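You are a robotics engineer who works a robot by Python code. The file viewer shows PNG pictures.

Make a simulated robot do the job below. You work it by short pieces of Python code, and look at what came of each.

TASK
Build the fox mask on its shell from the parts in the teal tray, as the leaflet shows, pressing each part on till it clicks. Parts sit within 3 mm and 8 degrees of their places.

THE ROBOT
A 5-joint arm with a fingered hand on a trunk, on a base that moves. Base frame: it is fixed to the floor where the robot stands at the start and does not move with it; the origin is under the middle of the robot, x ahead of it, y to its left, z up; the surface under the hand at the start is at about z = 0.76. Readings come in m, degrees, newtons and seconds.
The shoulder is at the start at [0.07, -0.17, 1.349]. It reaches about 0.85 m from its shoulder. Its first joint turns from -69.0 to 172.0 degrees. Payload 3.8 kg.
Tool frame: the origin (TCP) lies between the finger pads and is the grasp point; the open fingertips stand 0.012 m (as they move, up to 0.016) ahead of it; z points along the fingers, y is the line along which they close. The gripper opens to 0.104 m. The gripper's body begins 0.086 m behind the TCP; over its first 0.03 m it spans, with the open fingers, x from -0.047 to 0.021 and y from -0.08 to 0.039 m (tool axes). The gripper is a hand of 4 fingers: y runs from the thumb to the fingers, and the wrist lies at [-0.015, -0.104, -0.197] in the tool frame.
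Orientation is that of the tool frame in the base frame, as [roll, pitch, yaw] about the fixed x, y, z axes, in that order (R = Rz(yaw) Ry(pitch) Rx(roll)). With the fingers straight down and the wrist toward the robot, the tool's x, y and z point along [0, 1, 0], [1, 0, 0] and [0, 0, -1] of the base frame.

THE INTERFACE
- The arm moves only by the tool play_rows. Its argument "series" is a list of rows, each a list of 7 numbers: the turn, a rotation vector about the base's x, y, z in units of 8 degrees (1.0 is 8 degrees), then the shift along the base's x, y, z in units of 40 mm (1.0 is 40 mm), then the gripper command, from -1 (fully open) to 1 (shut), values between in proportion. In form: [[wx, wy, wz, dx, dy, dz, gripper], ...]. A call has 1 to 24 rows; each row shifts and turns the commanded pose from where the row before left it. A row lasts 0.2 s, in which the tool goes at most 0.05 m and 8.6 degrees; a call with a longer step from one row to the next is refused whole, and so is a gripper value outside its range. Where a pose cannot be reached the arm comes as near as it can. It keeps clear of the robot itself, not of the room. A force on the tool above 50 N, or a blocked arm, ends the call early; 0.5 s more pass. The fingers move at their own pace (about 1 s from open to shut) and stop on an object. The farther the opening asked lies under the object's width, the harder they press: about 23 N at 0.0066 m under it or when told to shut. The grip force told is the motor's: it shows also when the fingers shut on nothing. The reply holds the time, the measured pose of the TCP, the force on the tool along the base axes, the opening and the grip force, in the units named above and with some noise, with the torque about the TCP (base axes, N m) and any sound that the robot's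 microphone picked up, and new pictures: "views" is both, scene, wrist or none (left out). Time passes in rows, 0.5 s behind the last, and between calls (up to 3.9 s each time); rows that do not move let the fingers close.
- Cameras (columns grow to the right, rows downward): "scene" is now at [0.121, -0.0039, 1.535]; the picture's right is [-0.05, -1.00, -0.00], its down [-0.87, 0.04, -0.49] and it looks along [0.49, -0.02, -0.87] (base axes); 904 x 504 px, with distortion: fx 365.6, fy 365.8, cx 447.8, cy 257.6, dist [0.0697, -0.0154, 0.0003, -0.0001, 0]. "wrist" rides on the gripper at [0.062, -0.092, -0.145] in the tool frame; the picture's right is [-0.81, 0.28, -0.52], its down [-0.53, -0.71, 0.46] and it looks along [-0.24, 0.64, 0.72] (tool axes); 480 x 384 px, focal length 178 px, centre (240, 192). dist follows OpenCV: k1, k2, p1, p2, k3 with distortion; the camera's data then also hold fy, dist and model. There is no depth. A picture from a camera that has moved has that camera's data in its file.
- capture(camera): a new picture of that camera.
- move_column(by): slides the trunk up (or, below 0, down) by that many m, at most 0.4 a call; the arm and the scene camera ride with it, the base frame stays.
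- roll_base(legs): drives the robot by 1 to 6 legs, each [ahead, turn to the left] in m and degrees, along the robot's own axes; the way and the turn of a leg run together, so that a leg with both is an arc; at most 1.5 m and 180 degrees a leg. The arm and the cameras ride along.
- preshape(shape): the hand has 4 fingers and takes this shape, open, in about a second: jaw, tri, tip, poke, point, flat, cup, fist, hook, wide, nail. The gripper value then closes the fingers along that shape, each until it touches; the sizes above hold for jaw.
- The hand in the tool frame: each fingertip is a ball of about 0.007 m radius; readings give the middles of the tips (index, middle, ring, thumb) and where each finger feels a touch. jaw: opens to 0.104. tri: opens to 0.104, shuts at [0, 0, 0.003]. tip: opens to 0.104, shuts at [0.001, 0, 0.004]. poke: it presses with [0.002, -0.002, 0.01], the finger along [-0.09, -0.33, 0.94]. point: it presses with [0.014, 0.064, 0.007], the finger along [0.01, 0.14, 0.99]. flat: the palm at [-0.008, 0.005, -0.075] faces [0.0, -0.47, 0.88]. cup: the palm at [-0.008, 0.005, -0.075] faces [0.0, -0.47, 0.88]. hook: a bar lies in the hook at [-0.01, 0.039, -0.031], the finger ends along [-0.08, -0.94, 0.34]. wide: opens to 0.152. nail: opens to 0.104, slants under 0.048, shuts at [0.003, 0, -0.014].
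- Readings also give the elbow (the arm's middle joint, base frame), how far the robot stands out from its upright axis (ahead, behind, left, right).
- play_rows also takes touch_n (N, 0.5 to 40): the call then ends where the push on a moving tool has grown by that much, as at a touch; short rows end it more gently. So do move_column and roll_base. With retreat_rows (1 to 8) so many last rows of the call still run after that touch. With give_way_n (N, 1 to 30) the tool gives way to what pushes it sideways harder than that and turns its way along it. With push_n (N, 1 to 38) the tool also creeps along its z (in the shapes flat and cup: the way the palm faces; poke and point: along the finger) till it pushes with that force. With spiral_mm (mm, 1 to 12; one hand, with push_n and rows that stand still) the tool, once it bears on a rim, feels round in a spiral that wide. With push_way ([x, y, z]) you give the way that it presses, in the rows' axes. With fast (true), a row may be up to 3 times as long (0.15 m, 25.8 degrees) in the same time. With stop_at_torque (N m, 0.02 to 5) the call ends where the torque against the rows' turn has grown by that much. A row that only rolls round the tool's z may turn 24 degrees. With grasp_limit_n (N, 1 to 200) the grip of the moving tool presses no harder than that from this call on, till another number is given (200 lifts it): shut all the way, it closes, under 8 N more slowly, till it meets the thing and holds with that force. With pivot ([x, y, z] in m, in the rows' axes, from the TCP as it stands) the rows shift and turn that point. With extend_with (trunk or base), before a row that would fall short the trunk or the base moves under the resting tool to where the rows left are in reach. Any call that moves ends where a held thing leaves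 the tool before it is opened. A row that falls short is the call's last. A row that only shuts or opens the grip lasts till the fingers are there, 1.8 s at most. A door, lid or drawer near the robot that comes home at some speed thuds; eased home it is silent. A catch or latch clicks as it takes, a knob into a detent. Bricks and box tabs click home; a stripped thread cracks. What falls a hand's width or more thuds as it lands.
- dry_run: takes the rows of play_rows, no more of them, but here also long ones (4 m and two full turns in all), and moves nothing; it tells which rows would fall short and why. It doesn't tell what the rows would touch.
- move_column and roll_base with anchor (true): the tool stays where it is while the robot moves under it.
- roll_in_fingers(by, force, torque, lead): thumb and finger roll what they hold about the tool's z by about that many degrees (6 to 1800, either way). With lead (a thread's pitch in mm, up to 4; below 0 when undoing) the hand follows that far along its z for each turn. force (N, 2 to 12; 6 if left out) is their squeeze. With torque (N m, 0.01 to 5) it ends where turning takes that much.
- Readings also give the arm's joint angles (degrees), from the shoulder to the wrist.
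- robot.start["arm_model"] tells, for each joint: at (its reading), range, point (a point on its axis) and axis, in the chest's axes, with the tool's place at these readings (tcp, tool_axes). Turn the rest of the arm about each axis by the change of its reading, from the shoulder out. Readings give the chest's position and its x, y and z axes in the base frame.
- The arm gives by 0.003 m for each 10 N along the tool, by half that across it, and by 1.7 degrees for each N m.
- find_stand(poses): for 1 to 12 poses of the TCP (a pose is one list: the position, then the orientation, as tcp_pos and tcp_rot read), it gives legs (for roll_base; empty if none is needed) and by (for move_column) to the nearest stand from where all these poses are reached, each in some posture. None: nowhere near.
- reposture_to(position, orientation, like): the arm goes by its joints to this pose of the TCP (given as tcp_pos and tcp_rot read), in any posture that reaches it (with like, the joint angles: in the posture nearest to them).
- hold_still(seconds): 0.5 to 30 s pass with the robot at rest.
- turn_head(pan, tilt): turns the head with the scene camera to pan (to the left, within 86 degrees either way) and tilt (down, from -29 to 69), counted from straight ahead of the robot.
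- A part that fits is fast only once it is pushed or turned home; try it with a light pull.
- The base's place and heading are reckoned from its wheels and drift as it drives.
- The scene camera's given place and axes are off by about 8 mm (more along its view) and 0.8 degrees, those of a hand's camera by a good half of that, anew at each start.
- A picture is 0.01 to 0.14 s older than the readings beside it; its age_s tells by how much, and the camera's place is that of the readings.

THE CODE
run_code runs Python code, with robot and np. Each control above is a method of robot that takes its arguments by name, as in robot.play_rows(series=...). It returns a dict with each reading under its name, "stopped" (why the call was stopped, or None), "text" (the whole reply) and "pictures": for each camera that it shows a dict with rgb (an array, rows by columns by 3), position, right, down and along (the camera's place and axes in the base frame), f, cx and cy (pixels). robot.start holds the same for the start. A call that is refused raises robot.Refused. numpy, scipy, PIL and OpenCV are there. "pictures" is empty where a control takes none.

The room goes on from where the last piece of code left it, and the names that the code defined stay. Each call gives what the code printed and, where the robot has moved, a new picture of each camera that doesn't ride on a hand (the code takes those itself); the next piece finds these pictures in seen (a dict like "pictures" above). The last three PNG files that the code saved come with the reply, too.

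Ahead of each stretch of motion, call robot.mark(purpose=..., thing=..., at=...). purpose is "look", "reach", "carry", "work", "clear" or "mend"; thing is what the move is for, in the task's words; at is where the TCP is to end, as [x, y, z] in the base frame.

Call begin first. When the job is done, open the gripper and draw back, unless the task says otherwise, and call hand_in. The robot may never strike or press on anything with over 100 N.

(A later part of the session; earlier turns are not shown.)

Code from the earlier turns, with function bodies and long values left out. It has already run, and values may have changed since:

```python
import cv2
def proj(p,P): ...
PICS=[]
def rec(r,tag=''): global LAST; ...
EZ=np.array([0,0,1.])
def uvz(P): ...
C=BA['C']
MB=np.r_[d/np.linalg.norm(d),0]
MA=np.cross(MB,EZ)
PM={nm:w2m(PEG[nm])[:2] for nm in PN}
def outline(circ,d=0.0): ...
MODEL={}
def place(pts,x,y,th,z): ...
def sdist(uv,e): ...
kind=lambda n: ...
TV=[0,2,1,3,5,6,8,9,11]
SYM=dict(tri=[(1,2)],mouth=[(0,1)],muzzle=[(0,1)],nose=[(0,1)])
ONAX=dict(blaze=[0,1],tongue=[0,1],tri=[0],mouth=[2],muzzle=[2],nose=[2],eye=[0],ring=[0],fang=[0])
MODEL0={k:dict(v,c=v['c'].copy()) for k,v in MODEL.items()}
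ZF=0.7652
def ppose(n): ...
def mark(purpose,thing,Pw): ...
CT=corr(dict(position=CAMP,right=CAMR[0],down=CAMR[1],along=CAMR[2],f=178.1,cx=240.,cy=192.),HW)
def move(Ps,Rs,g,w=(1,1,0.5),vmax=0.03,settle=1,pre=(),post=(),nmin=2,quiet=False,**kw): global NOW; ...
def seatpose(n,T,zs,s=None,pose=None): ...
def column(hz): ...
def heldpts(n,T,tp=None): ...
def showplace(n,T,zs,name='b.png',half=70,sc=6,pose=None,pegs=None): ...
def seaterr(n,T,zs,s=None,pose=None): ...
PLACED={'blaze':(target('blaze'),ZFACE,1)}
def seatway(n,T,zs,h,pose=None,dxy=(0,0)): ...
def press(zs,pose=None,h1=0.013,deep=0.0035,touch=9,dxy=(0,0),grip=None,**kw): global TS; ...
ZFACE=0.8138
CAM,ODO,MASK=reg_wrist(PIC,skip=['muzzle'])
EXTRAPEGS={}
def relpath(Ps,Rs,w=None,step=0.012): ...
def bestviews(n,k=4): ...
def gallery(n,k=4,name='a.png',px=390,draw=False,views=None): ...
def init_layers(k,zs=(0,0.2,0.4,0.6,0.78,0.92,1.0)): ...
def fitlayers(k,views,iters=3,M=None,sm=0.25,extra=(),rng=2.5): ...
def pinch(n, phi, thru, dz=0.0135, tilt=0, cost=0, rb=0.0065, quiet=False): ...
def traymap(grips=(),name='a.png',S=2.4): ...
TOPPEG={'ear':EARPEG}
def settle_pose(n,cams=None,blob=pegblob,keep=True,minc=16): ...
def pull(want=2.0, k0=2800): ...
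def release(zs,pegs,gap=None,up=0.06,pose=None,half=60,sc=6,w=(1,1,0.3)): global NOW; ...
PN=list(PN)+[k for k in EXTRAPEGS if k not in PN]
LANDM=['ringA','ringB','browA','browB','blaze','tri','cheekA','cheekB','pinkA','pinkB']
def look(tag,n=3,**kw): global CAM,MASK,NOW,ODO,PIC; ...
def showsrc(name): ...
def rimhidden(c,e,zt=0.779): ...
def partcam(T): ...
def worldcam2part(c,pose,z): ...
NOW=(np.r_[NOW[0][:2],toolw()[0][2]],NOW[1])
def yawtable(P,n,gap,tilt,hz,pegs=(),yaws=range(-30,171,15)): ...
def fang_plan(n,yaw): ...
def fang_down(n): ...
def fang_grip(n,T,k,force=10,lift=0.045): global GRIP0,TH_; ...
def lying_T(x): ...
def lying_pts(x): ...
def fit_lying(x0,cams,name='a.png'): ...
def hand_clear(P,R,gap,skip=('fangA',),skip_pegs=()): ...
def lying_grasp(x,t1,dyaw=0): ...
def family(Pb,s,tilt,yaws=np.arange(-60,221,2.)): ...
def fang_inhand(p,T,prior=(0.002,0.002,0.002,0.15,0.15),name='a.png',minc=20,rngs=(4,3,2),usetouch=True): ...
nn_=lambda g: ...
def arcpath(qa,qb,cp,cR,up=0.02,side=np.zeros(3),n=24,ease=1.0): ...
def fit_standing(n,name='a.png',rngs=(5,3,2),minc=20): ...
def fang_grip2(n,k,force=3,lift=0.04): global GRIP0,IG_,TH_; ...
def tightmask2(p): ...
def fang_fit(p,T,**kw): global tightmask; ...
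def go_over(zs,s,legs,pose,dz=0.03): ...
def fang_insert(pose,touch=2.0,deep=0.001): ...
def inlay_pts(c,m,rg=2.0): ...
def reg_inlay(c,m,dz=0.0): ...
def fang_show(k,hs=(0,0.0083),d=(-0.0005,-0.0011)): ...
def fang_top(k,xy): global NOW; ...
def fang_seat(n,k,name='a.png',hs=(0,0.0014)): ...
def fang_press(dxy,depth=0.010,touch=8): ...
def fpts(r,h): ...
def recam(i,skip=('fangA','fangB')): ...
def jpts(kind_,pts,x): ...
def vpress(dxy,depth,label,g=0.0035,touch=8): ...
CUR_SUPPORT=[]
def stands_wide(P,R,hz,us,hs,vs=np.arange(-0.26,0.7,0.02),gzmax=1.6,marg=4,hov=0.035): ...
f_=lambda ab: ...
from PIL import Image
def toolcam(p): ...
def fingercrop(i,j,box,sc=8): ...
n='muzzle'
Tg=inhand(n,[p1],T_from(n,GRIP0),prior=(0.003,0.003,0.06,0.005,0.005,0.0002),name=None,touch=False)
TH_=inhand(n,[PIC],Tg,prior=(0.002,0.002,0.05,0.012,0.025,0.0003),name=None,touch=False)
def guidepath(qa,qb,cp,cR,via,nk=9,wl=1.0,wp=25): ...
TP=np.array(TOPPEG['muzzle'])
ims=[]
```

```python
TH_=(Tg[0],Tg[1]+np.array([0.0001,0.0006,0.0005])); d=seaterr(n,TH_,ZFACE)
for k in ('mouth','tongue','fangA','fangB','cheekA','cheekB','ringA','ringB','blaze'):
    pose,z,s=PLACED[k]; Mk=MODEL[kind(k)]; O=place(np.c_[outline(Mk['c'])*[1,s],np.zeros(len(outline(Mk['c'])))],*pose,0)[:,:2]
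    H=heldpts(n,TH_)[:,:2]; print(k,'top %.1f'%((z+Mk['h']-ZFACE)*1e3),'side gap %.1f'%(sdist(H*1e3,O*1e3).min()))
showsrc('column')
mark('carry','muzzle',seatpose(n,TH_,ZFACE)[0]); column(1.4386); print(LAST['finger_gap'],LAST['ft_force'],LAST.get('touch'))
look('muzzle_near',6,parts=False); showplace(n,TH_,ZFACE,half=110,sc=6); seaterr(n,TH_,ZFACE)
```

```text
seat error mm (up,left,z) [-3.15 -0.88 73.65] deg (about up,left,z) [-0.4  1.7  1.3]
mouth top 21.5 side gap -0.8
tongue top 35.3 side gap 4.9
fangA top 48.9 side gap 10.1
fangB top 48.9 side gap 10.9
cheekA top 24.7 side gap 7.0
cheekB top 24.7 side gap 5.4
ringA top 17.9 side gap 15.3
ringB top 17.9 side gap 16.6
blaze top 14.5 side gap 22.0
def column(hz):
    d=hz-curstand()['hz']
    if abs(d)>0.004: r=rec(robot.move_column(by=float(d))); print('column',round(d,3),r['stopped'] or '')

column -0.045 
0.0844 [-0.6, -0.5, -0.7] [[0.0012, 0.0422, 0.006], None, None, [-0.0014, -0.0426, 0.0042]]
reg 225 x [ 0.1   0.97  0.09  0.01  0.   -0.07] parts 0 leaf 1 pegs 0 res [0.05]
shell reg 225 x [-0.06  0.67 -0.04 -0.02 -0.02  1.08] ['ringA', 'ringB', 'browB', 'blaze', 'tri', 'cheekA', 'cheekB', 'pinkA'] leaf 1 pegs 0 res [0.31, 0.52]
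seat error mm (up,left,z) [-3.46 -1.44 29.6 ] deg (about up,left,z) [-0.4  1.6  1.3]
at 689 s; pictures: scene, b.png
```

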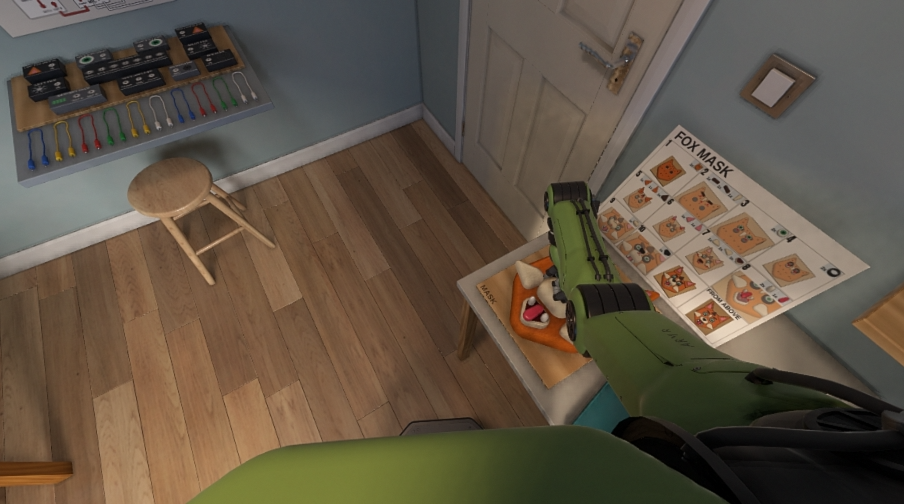

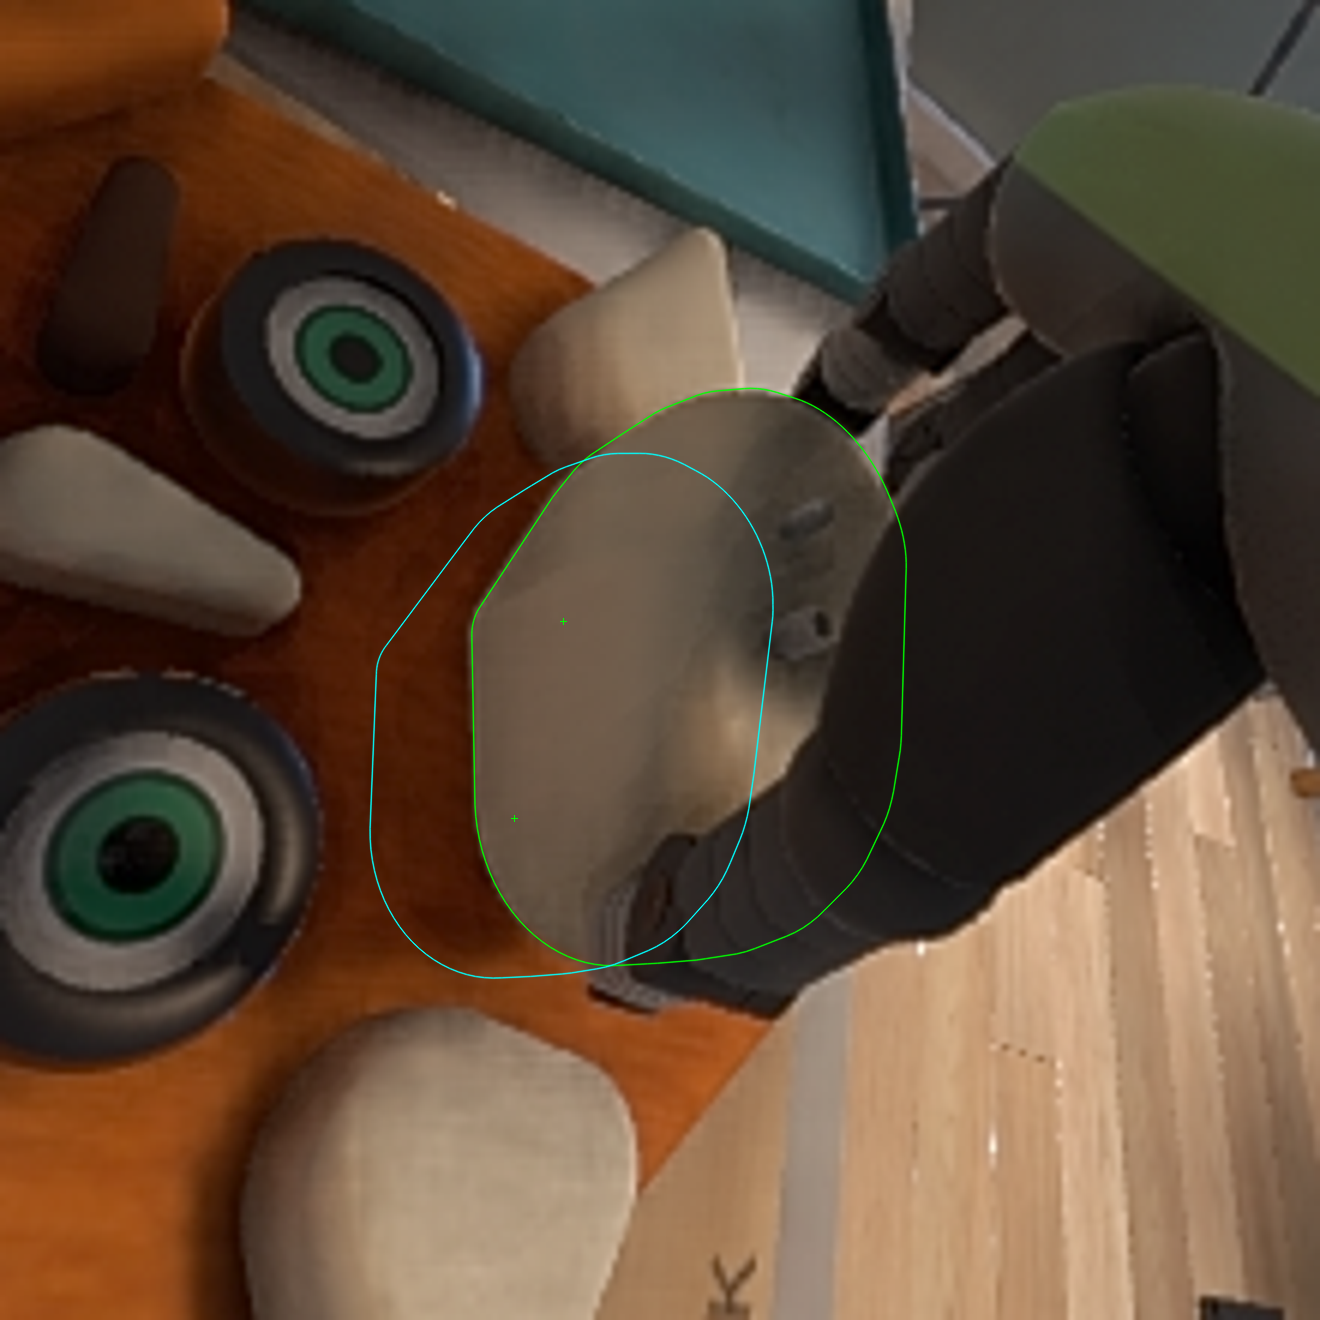

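```python
NOW=(NOW[0]+MA*0.00015+MB*0.0003-EZ*0.0005,NOW[1])
W=[seatway(n,TH_,ZFACE,h) for h in(0.0255,0.012)]
Qs,e,cp,cR=relpath([w[0] for w in W]+[seatway(n,TH_,ZFACE,0)[0]],[W[0][1]]*3); print(np.degrees(Qs[-1]).round(),e.round(2))
r=move([w[0] for w in W],[w[1] for w in W],1.0,vmax=0.005,touch_n=2.5,settle=1); seaterr(n,TH_,ZFACE)
look('muzzle_near2',6,parts=False); showplace(n,TH_,ZFACE,half=110,sc=6); seaterr(n,TH_,ZFACE)
```

```text
[  34.    9.   32. -104.  155.] [ 0.26  0.08 -0.69]
move res [ 0.11  0.04 -0.31] reading-plan mm [-0.2  2.7 -1.3] F [-0.2, -0.1, -0.5] gap 0.0844 13.0 |  {'touch': [[0.001, 0.0424, 0.0061], None, None, [-0.0014, -0.0426, 0.0036]], "joints allow a turn about the tool's z of": [0.0, 0.0]}
seat error mm (up,left,z) [ 0. -0. 12.] deg (about up,left,z) [ 0.1  0.1 -0.3]
reg 226 x [0. 0. 0. 0. 0. 0.] parts 0 leaf 0 pegs 0 res []
shell reg 226 x [-0.62  0.02 -0.03 -0.06 -0.05 -0.07] ['ringA', 'ringB', 'browB', 'blaze', 'tri', 'cheekA', 'cheekB', 'pinkA'] leaf 0 pegs 0 res [0.34]
seat error mm (up,left,z) [-0.55  0.34 12.77] deg (about up,left,z) [ 0.1  0.1 -0.2]
at 691 s; pictures: scene, b.png
```

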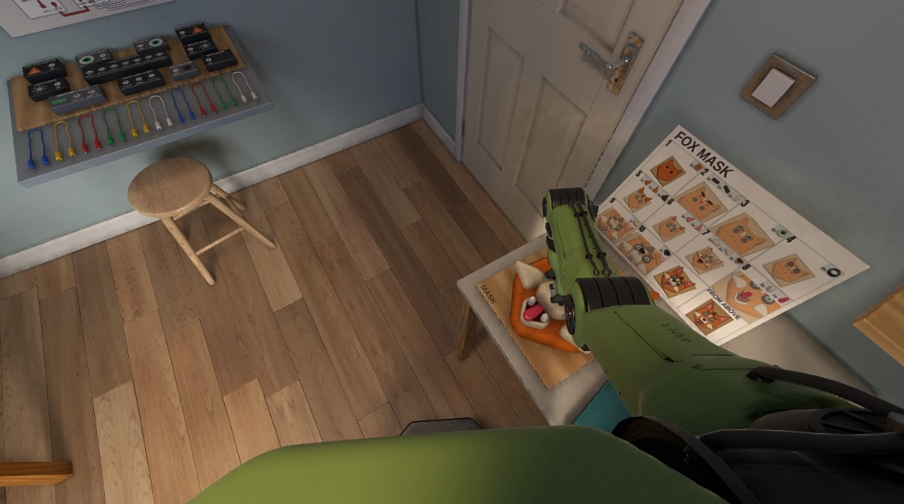

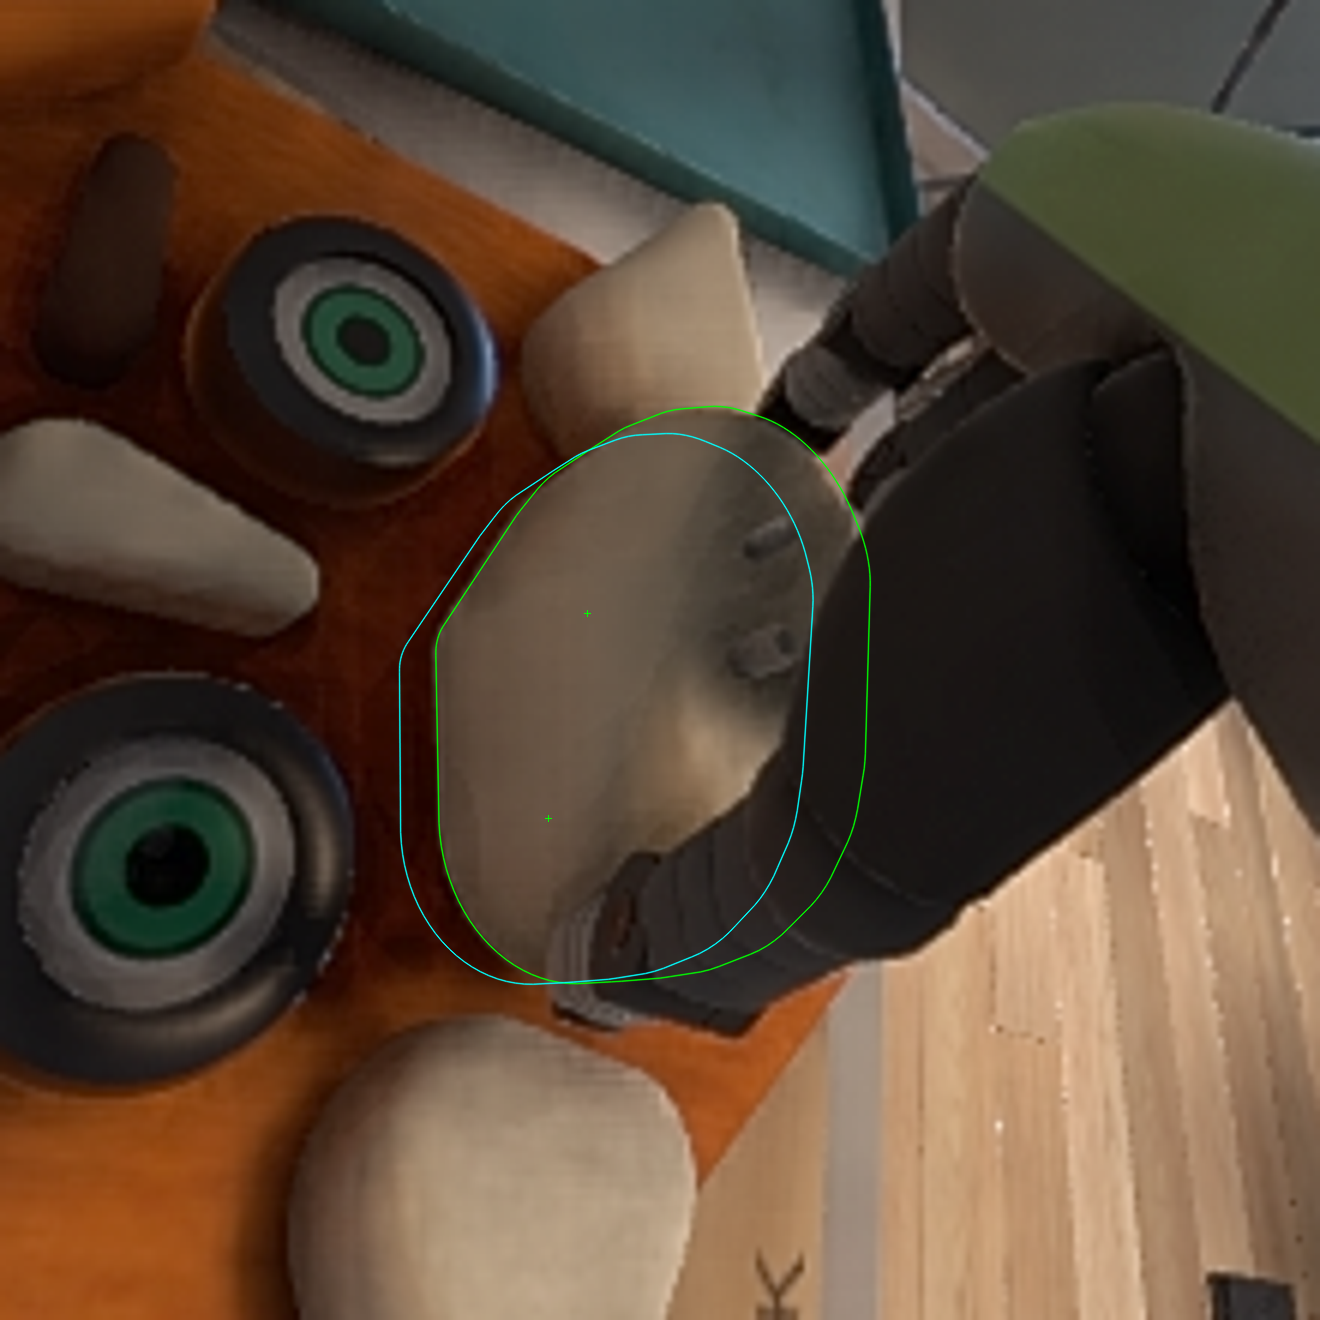

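```python
snapped=press(ZFACE,h1=0.0105,deep=0.0035,touch=9,half=80,name='b.png'); print('snapped',snapped)
```

```text
move res [ 0.32  0.09 -0.83] reading-plan mm [-0.4  1.6  2.8] F [-1.2, -0.1, 1.6] gap 0.0851 13.0 | stopped in row 7: the force on the tool changed by as much as was asked; the commanded pose now lies on the row's line, as far along as the tool got {'touch': [[0.0011, 0.0428, 0.0059], None, None, [-0.0015, -0.0414, 0.0045]], "joints allow a turn about the tool's z of": [0.0, 0.0], 'heard': 'snap', 'stopped in row 7': "the force on the tool changed by as much as was asked; the commanded pose now lies on the row's line, as far along as the tool got"}
reg 227 x [0. 0. 0. 0. 0. 0.] parts 0 leaf 0 pegs 0 res []
shell reg 227 x [-0.05 -1.04  0.   -0.04 -0.05 -0.39] ['ringA', 'ringB', 'browB', 'blaze', 'tri', 'cheekA', 'cheekB', 'pinkA'] leaf 0 pegs 0 res [0.33]
inhand d [ 0.29  1.18 -0.84 -2.97  2.32 -0.43] sd [0.17 0.26 0.57 1.   0.61 0.31] n [147] res [0.12] touch [-2.1 -4.2] pegs 0
seat error mm (up,left,z) [1.31 0.52 0.09] deg (about up,left,z) [ 2.5 -2.7 -1.7]
snapped True
at 693 s; pictures: scene, b.png
```

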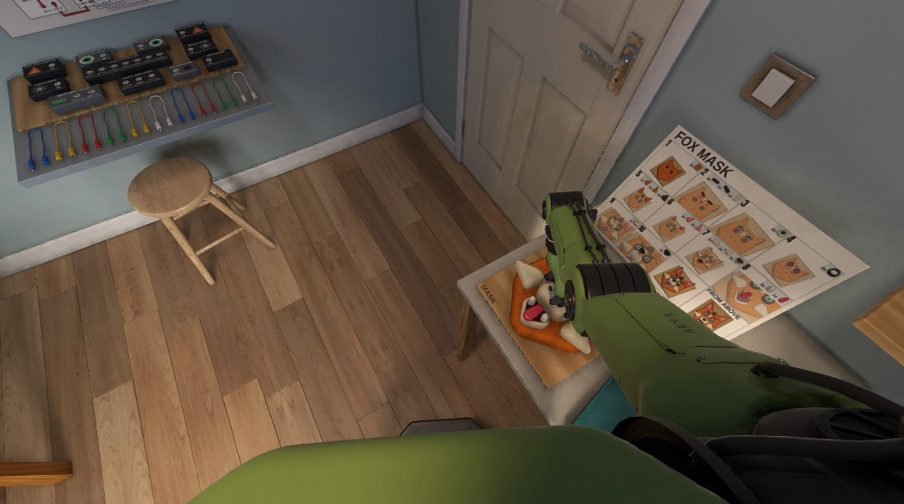

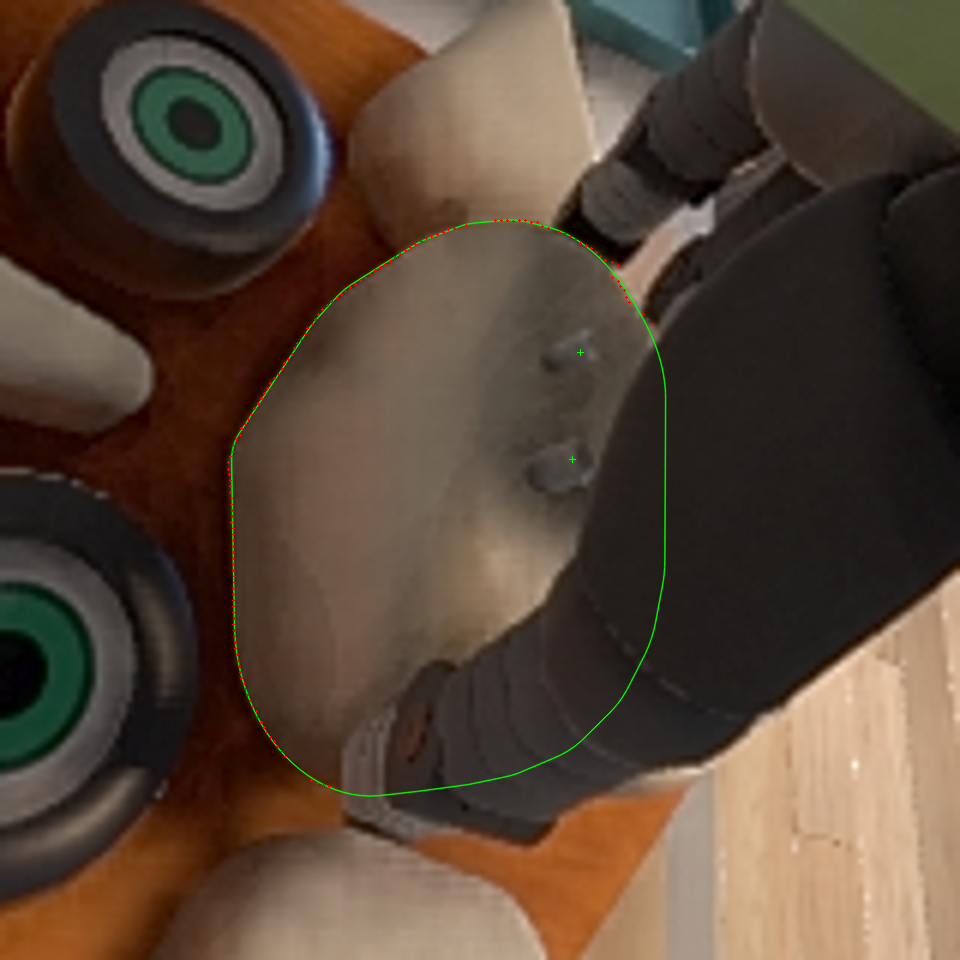

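```python
ok=pull(1.8); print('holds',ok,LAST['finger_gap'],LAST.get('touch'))
showsrc('settle_pose'); showsrc('check_seat'); showsrc('draw_up'); showsrc('fc2')
```

```text
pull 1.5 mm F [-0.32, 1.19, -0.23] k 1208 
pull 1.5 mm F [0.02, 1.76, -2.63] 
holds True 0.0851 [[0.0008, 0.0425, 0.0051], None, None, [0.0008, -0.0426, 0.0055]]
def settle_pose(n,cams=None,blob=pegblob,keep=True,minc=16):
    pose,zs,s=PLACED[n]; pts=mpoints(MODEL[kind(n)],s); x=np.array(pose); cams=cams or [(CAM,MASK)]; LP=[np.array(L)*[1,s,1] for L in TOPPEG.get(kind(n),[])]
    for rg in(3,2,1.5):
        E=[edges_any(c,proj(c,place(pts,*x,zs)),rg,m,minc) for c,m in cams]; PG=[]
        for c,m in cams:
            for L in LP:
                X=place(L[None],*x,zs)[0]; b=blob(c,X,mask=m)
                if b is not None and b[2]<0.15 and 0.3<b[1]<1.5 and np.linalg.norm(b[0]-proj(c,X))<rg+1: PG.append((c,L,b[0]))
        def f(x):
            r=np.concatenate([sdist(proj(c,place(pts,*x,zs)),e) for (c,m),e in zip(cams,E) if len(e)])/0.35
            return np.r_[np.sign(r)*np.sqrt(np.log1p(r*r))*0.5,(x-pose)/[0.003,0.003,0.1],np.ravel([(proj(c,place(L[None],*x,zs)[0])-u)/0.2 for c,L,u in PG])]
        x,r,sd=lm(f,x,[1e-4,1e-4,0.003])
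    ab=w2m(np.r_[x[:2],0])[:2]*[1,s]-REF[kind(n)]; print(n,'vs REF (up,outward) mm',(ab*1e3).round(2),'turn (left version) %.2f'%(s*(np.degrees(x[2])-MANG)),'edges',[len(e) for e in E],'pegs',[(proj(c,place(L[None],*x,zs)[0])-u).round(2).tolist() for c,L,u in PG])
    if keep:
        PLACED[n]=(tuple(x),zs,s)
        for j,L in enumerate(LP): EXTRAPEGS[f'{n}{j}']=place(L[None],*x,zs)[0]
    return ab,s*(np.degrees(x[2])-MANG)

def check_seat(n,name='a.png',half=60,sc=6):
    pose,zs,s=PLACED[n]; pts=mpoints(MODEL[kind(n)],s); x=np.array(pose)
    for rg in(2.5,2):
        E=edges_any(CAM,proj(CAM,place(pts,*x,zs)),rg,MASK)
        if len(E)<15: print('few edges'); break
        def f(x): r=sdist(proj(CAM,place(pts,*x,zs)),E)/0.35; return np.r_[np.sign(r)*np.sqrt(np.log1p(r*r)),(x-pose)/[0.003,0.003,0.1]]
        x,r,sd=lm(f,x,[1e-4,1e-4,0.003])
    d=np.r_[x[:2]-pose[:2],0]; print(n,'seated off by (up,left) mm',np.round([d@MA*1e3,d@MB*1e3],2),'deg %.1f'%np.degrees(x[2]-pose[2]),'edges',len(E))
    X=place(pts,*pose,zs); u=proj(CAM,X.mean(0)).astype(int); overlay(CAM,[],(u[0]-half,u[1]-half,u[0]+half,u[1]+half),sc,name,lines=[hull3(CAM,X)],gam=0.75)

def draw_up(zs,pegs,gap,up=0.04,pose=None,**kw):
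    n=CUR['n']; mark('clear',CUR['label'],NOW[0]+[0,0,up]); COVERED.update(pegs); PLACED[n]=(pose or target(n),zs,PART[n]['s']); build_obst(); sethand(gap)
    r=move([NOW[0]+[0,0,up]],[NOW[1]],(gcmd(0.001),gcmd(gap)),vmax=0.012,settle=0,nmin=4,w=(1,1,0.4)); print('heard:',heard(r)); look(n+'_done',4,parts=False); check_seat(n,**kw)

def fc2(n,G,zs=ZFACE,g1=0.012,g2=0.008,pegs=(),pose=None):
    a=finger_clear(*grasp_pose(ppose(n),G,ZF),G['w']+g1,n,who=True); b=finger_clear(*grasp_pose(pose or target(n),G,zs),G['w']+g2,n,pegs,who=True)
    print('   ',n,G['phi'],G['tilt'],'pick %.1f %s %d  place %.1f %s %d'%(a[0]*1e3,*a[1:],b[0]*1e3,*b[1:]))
at 695 s; pictures: scene
```

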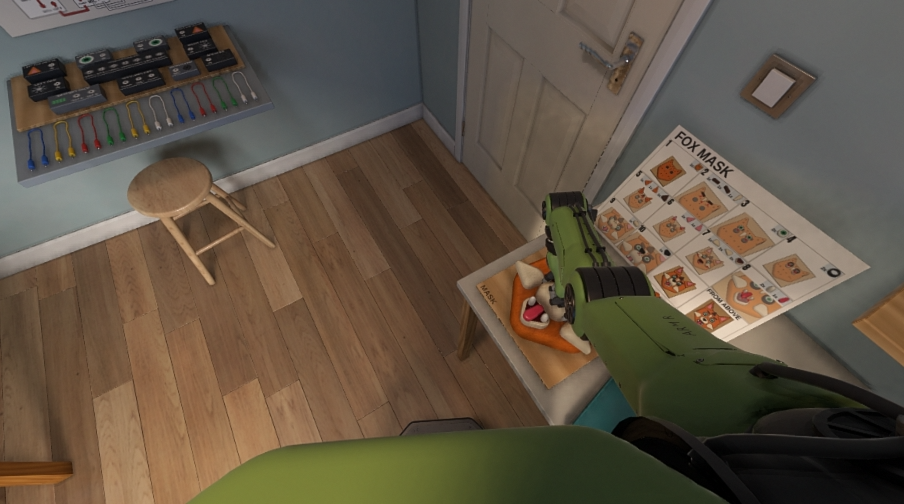

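```python
Qs,e,cp,cR=relpath([NOW[0]+[0,0,0.048]],[NOW[1]],(1,1,0.3)); print(np.degrees(Qs[-1]).round(),e.round(1))
release(ZFACE,{'muzL','muzR'},gap=0.088,up=0.048,half=90,sc=6)
print(settle_pose('muzzle',keep=False))
Image.fromarray(PIC['rgb']).resize((1440,1152),Image.LANCZOS).save('b.png')
```

```text
[  40.    9.   29. -115.  156.] [-5.7  5.8 -3. ]
open 0.0868 [-0.1, 0.2, -0.2] [None, None, None, [-0.0006, -0.0435, 0.0048]] 
move res [-5.75  5.8  -3.01] reading-plan mm [-0.  -0.8  0.2] F [-0.3, 0.1, -0.9] gap 0.0909 0.2 |  {"joints allow a turn about the tool's z of": [0.0, 0.0]}
heard: 
reg 228 x [-0.11 -0.78 -0.07 -0.01 -0.    0.06] parts 0 leaf 1 pegs 0 res [0.05]
shell reg 228 x [-0.44  0.76 -0.01 -0.06 -0.05  0.91] ['ringA', 'ringB', 'browA', 'browB', 'blaze', 'tri', 'cheekA', 'cheekB', 'pinkA'] leaf 1 pegs 0 res [0.33, 0.31]
muzzle seated off by (up,left) mm [0.31 0.01] deg -0.9 edges 195
muzzle vs REF (up,outward) mm [-1.4   0.01] turn (left version) -0.88 edges [205] pegs []
(array([-0.0014,  0.    ]), np.float64(-0.8805150980578169))
at 697 s; pictures: scene, a.png, b.png
```

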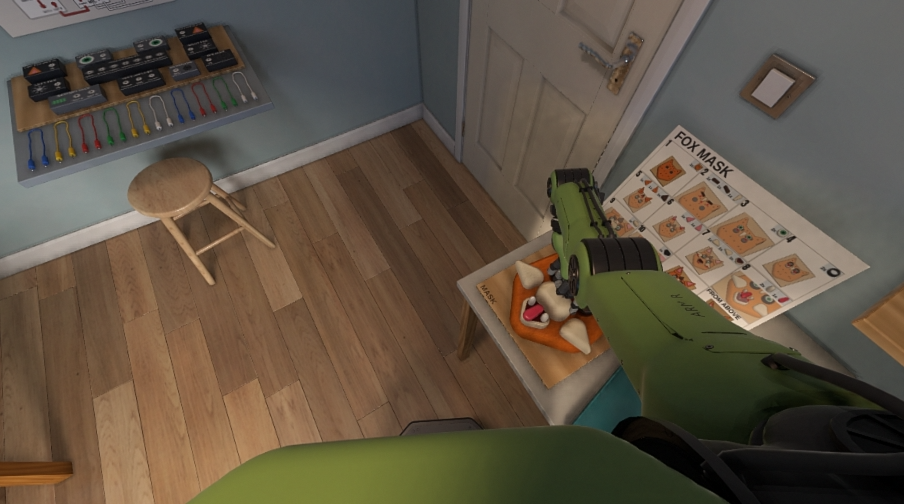

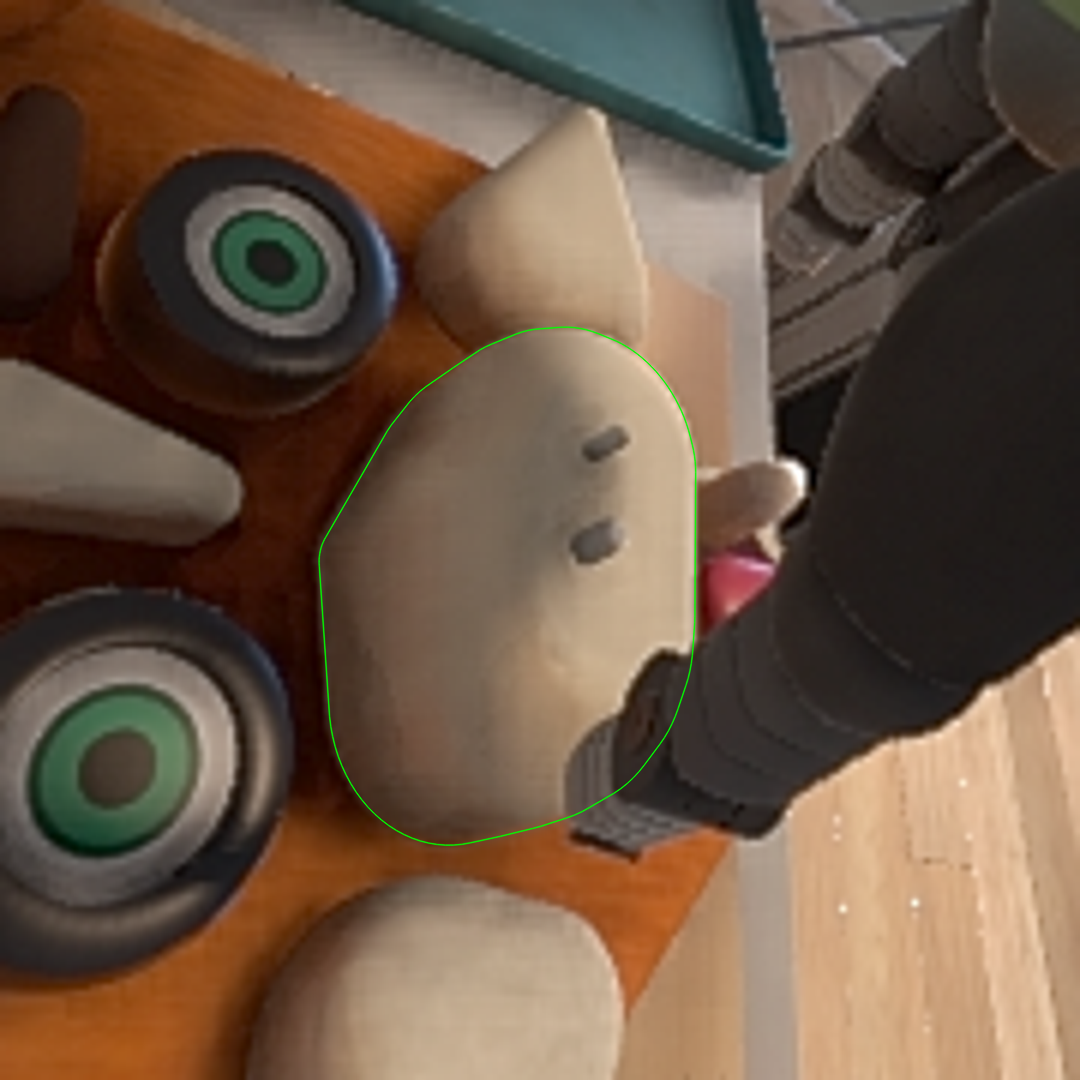

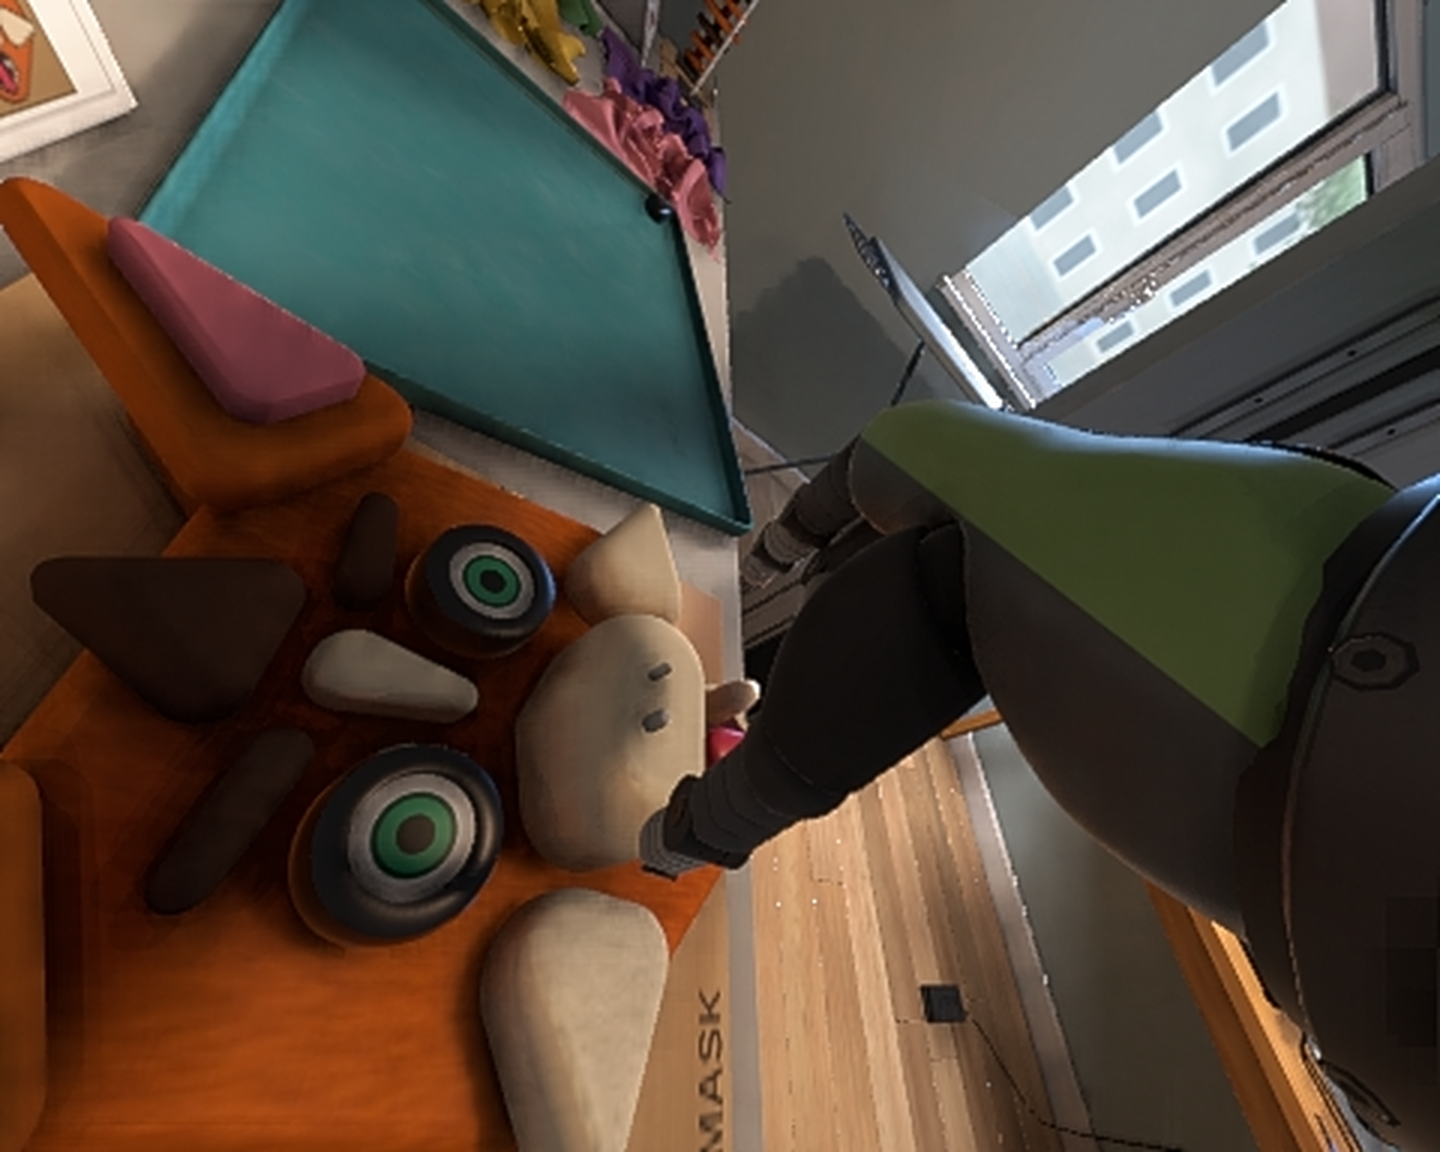

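```python
settle_pose('muzzle'); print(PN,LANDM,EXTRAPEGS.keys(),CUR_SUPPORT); MUZ_CAM=(CAM,MASK,PIC['id'])
n='nose'; print(ppose(n),uvz(np.r_[ppose(n)[:2],ZF]),np.degrees(ppose(n)[2]),MODEL['nose'])
bv=bestviews('nose',8); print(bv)
im=np.vstack([gallery('nose',4,None,440,views=bv[:4]),gallery('nose',4,None,440,draw=True,views=bv[:4]),gallery('nose',4,None,440,views=bv[4:8])]); Image.fromarray(im).save('a.png')
showsrc('traymap'); showsrc('pinch'); showsrc('finger_clear')
```

```text
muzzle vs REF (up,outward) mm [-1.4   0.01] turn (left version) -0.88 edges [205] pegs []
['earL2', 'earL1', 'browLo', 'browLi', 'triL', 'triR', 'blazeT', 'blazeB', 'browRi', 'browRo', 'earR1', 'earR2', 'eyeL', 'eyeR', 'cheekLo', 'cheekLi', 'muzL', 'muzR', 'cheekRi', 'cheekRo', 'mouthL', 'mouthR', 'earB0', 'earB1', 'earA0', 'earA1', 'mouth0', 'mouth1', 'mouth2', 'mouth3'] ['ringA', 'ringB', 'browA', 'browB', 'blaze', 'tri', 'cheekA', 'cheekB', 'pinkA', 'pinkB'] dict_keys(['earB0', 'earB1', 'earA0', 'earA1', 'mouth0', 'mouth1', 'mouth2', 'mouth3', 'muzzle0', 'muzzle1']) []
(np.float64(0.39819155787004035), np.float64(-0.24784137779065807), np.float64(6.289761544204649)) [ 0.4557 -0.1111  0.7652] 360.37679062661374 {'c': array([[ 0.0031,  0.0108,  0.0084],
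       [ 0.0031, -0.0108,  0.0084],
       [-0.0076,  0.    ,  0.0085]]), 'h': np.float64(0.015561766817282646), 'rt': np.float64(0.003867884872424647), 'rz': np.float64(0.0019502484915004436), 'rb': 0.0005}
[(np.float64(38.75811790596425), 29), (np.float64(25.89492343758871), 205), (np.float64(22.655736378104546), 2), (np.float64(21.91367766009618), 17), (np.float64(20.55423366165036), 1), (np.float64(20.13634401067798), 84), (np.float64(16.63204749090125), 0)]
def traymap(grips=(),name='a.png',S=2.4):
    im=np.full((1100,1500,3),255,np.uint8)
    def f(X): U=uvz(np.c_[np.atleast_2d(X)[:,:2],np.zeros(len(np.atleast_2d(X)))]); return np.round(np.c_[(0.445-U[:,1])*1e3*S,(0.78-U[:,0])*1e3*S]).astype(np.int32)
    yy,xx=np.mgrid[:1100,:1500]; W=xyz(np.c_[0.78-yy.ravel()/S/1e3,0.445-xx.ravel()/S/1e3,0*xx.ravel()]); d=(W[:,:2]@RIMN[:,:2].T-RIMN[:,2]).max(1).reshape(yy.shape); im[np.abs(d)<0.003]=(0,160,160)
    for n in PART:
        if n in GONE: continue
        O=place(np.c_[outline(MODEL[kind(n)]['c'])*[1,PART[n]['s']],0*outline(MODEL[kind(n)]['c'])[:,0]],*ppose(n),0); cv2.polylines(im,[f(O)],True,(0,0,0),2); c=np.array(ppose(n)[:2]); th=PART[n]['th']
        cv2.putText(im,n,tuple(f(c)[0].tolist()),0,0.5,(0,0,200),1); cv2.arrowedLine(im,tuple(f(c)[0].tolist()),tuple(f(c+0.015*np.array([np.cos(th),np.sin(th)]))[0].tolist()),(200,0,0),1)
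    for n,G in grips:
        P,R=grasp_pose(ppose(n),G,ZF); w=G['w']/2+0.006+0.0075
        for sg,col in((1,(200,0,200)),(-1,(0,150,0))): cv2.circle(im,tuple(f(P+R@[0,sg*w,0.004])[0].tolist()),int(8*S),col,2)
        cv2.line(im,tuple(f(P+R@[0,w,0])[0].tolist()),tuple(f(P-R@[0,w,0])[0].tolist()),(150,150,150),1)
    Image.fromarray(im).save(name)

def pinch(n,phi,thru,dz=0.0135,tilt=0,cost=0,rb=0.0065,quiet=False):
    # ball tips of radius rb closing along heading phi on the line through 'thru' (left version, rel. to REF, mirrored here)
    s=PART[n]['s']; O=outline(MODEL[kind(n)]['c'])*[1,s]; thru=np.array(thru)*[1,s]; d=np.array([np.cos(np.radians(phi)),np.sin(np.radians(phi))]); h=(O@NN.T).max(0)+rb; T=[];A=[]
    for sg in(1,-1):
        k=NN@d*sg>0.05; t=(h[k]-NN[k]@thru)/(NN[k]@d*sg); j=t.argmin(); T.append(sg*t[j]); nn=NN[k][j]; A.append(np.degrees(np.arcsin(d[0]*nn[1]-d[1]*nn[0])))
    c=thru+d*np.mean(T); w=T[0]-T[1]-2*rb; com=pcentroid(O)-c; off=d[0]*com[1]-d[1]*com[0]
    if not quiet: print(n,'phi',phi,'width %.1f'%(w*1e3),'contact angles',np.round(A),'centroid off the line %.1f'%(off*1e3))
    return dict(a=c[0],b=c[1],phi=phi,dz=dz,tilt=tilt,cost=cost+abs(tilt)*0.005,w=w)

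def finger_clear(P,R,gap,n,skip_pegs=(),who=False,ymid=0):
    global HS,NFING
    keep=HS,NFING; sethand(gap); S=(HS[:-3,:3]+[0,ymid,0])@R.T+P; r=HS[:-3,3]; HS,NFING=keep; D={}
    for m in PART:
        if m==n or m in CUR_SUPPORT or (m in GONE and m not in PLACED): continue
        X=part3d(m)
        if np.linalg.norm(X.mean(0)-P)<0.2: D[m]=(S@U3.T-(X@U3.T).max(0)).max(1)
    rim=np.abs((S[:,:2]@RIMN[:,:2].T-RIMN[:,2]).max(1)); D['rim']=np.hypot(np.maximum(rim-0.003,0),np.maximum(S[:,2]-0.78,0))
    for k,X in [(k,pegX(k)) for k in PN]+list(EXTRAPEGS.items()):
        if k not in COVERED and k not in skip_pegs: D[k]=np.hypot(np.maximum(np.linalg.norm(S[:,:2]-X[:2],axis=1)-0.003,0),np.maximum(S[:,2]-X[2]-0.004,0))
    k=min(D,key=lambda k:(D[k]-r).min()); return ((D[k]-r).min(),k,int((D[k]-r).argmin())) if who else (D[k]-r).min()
at 697 s; pictures: a.png
```

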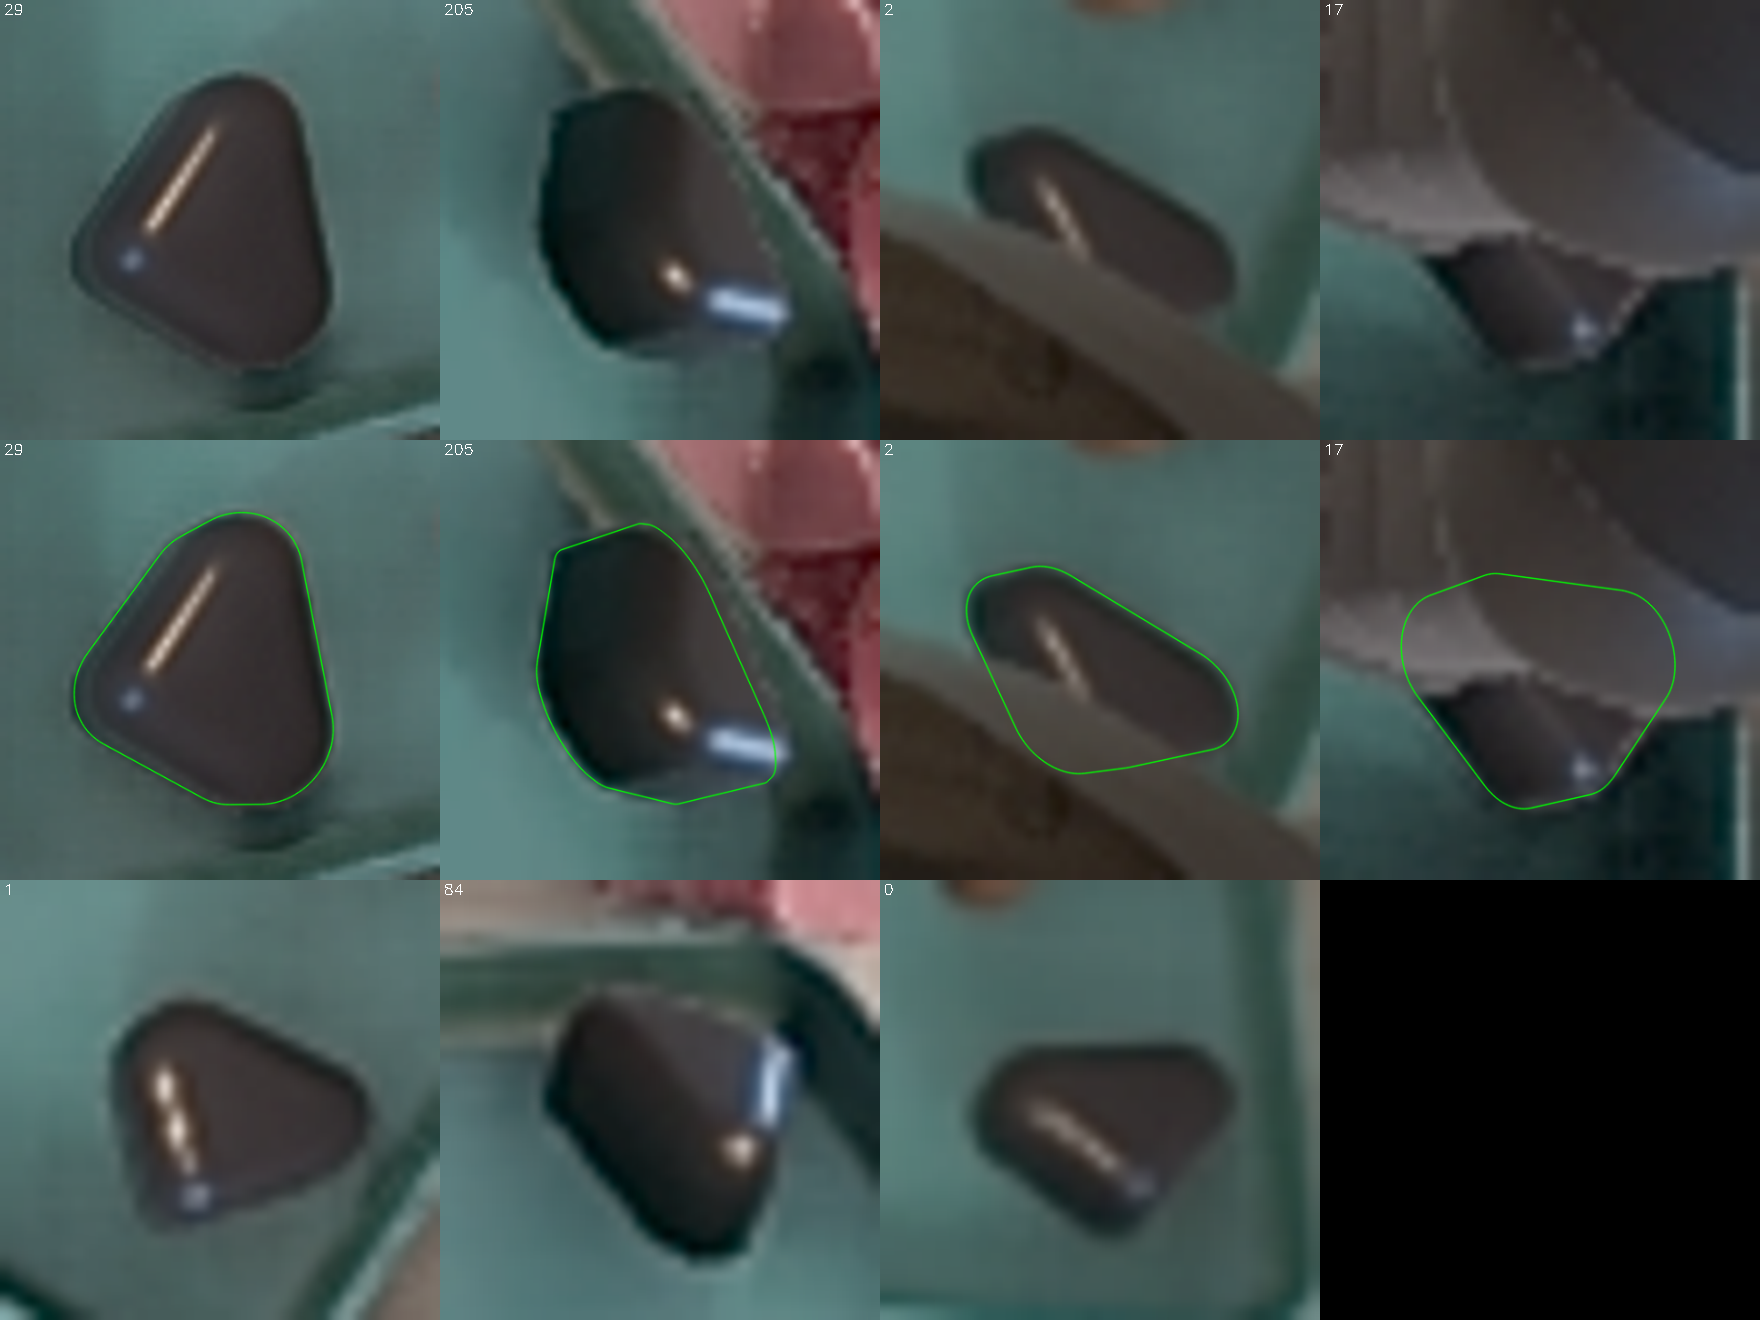

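```python
print(sorted(C.keys())[-40:]); print(SYM.get('nose'),ONAX.get('nose'),(MODEL0['nose']['c']*1e3).round(1))
vs=[i for i in TV if i not in(2,17)]
Mx,ps=fitlayers('nose',vs,M=init_layers('nose',(0,0.25,0.5,0.7,0.87,1.0)))
Gs=[('nose',pinch('nose',ph,(0,0),dz=0.0135)) for ph in(0,90)]
traymap(Gs,'a.png')
im=np.array(Image.open('a.png')); Image.fromarray(im[600:1000,1100:1500]).resize((800,800),Image.LANCZOS).save('a.png')
```

```text
[5, 6, 7, 8, 9, 10, 11, 12, 13, 15, 17, 18, 19, 23, 27, 29, 35, 37, 41, 43, 45, 47, 48, 49, 63, 69, 76, 84, 99, 108, 117, 125, 138, 141, 150, 161, 169, 179, 205, 219]
[(0, 1)] [2] [[  3.9  11.5   8. ]
 [  3.9 -11.5   8. ]
 [ -9.1   0.    8. ]]
nose h 18.1 err 0.221 10 {'nose': [-1.08, -0.05, 0.52]}
  z 0.0 [[3.6, 9.9, 8.6], [3.6, -9.9, 8.6], [-8.4, 0.0, 7.1]]
  z 4.5 [[3.8, 10.6, 8.6], [3.8, -10.6, 8.6], [-9.9, 0.0, 5.7]]
  z 9.0 [[4.0, 10.7, 8.7], [4.0, -10.7, 8.7], [-11.7, 0.0, 4.2]]
  z 12.7 [[4.1, 10.4, 8.8], [4.1, -10.4, 8.8], [-12.5, 0.0, 2.5]]
  z 15.7 [[3.8, 9.2, 7.4], [3.8, -9.2, 7.4], [-12.8, 0.0, 1.2]]
  z 18.1 [[2.7, 8.4, 7.2], [2.7, -8.4, 7.2], [-12.9, 0.0, 1.0]]
nose phi 0 width 27.6 contact angles [0. 0.] centroid off the line 0.0
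nose phi 90 width 37.8 contact angles [11. 11.] centroid off the line 0.0
at 697 s; pictures: a.png
```

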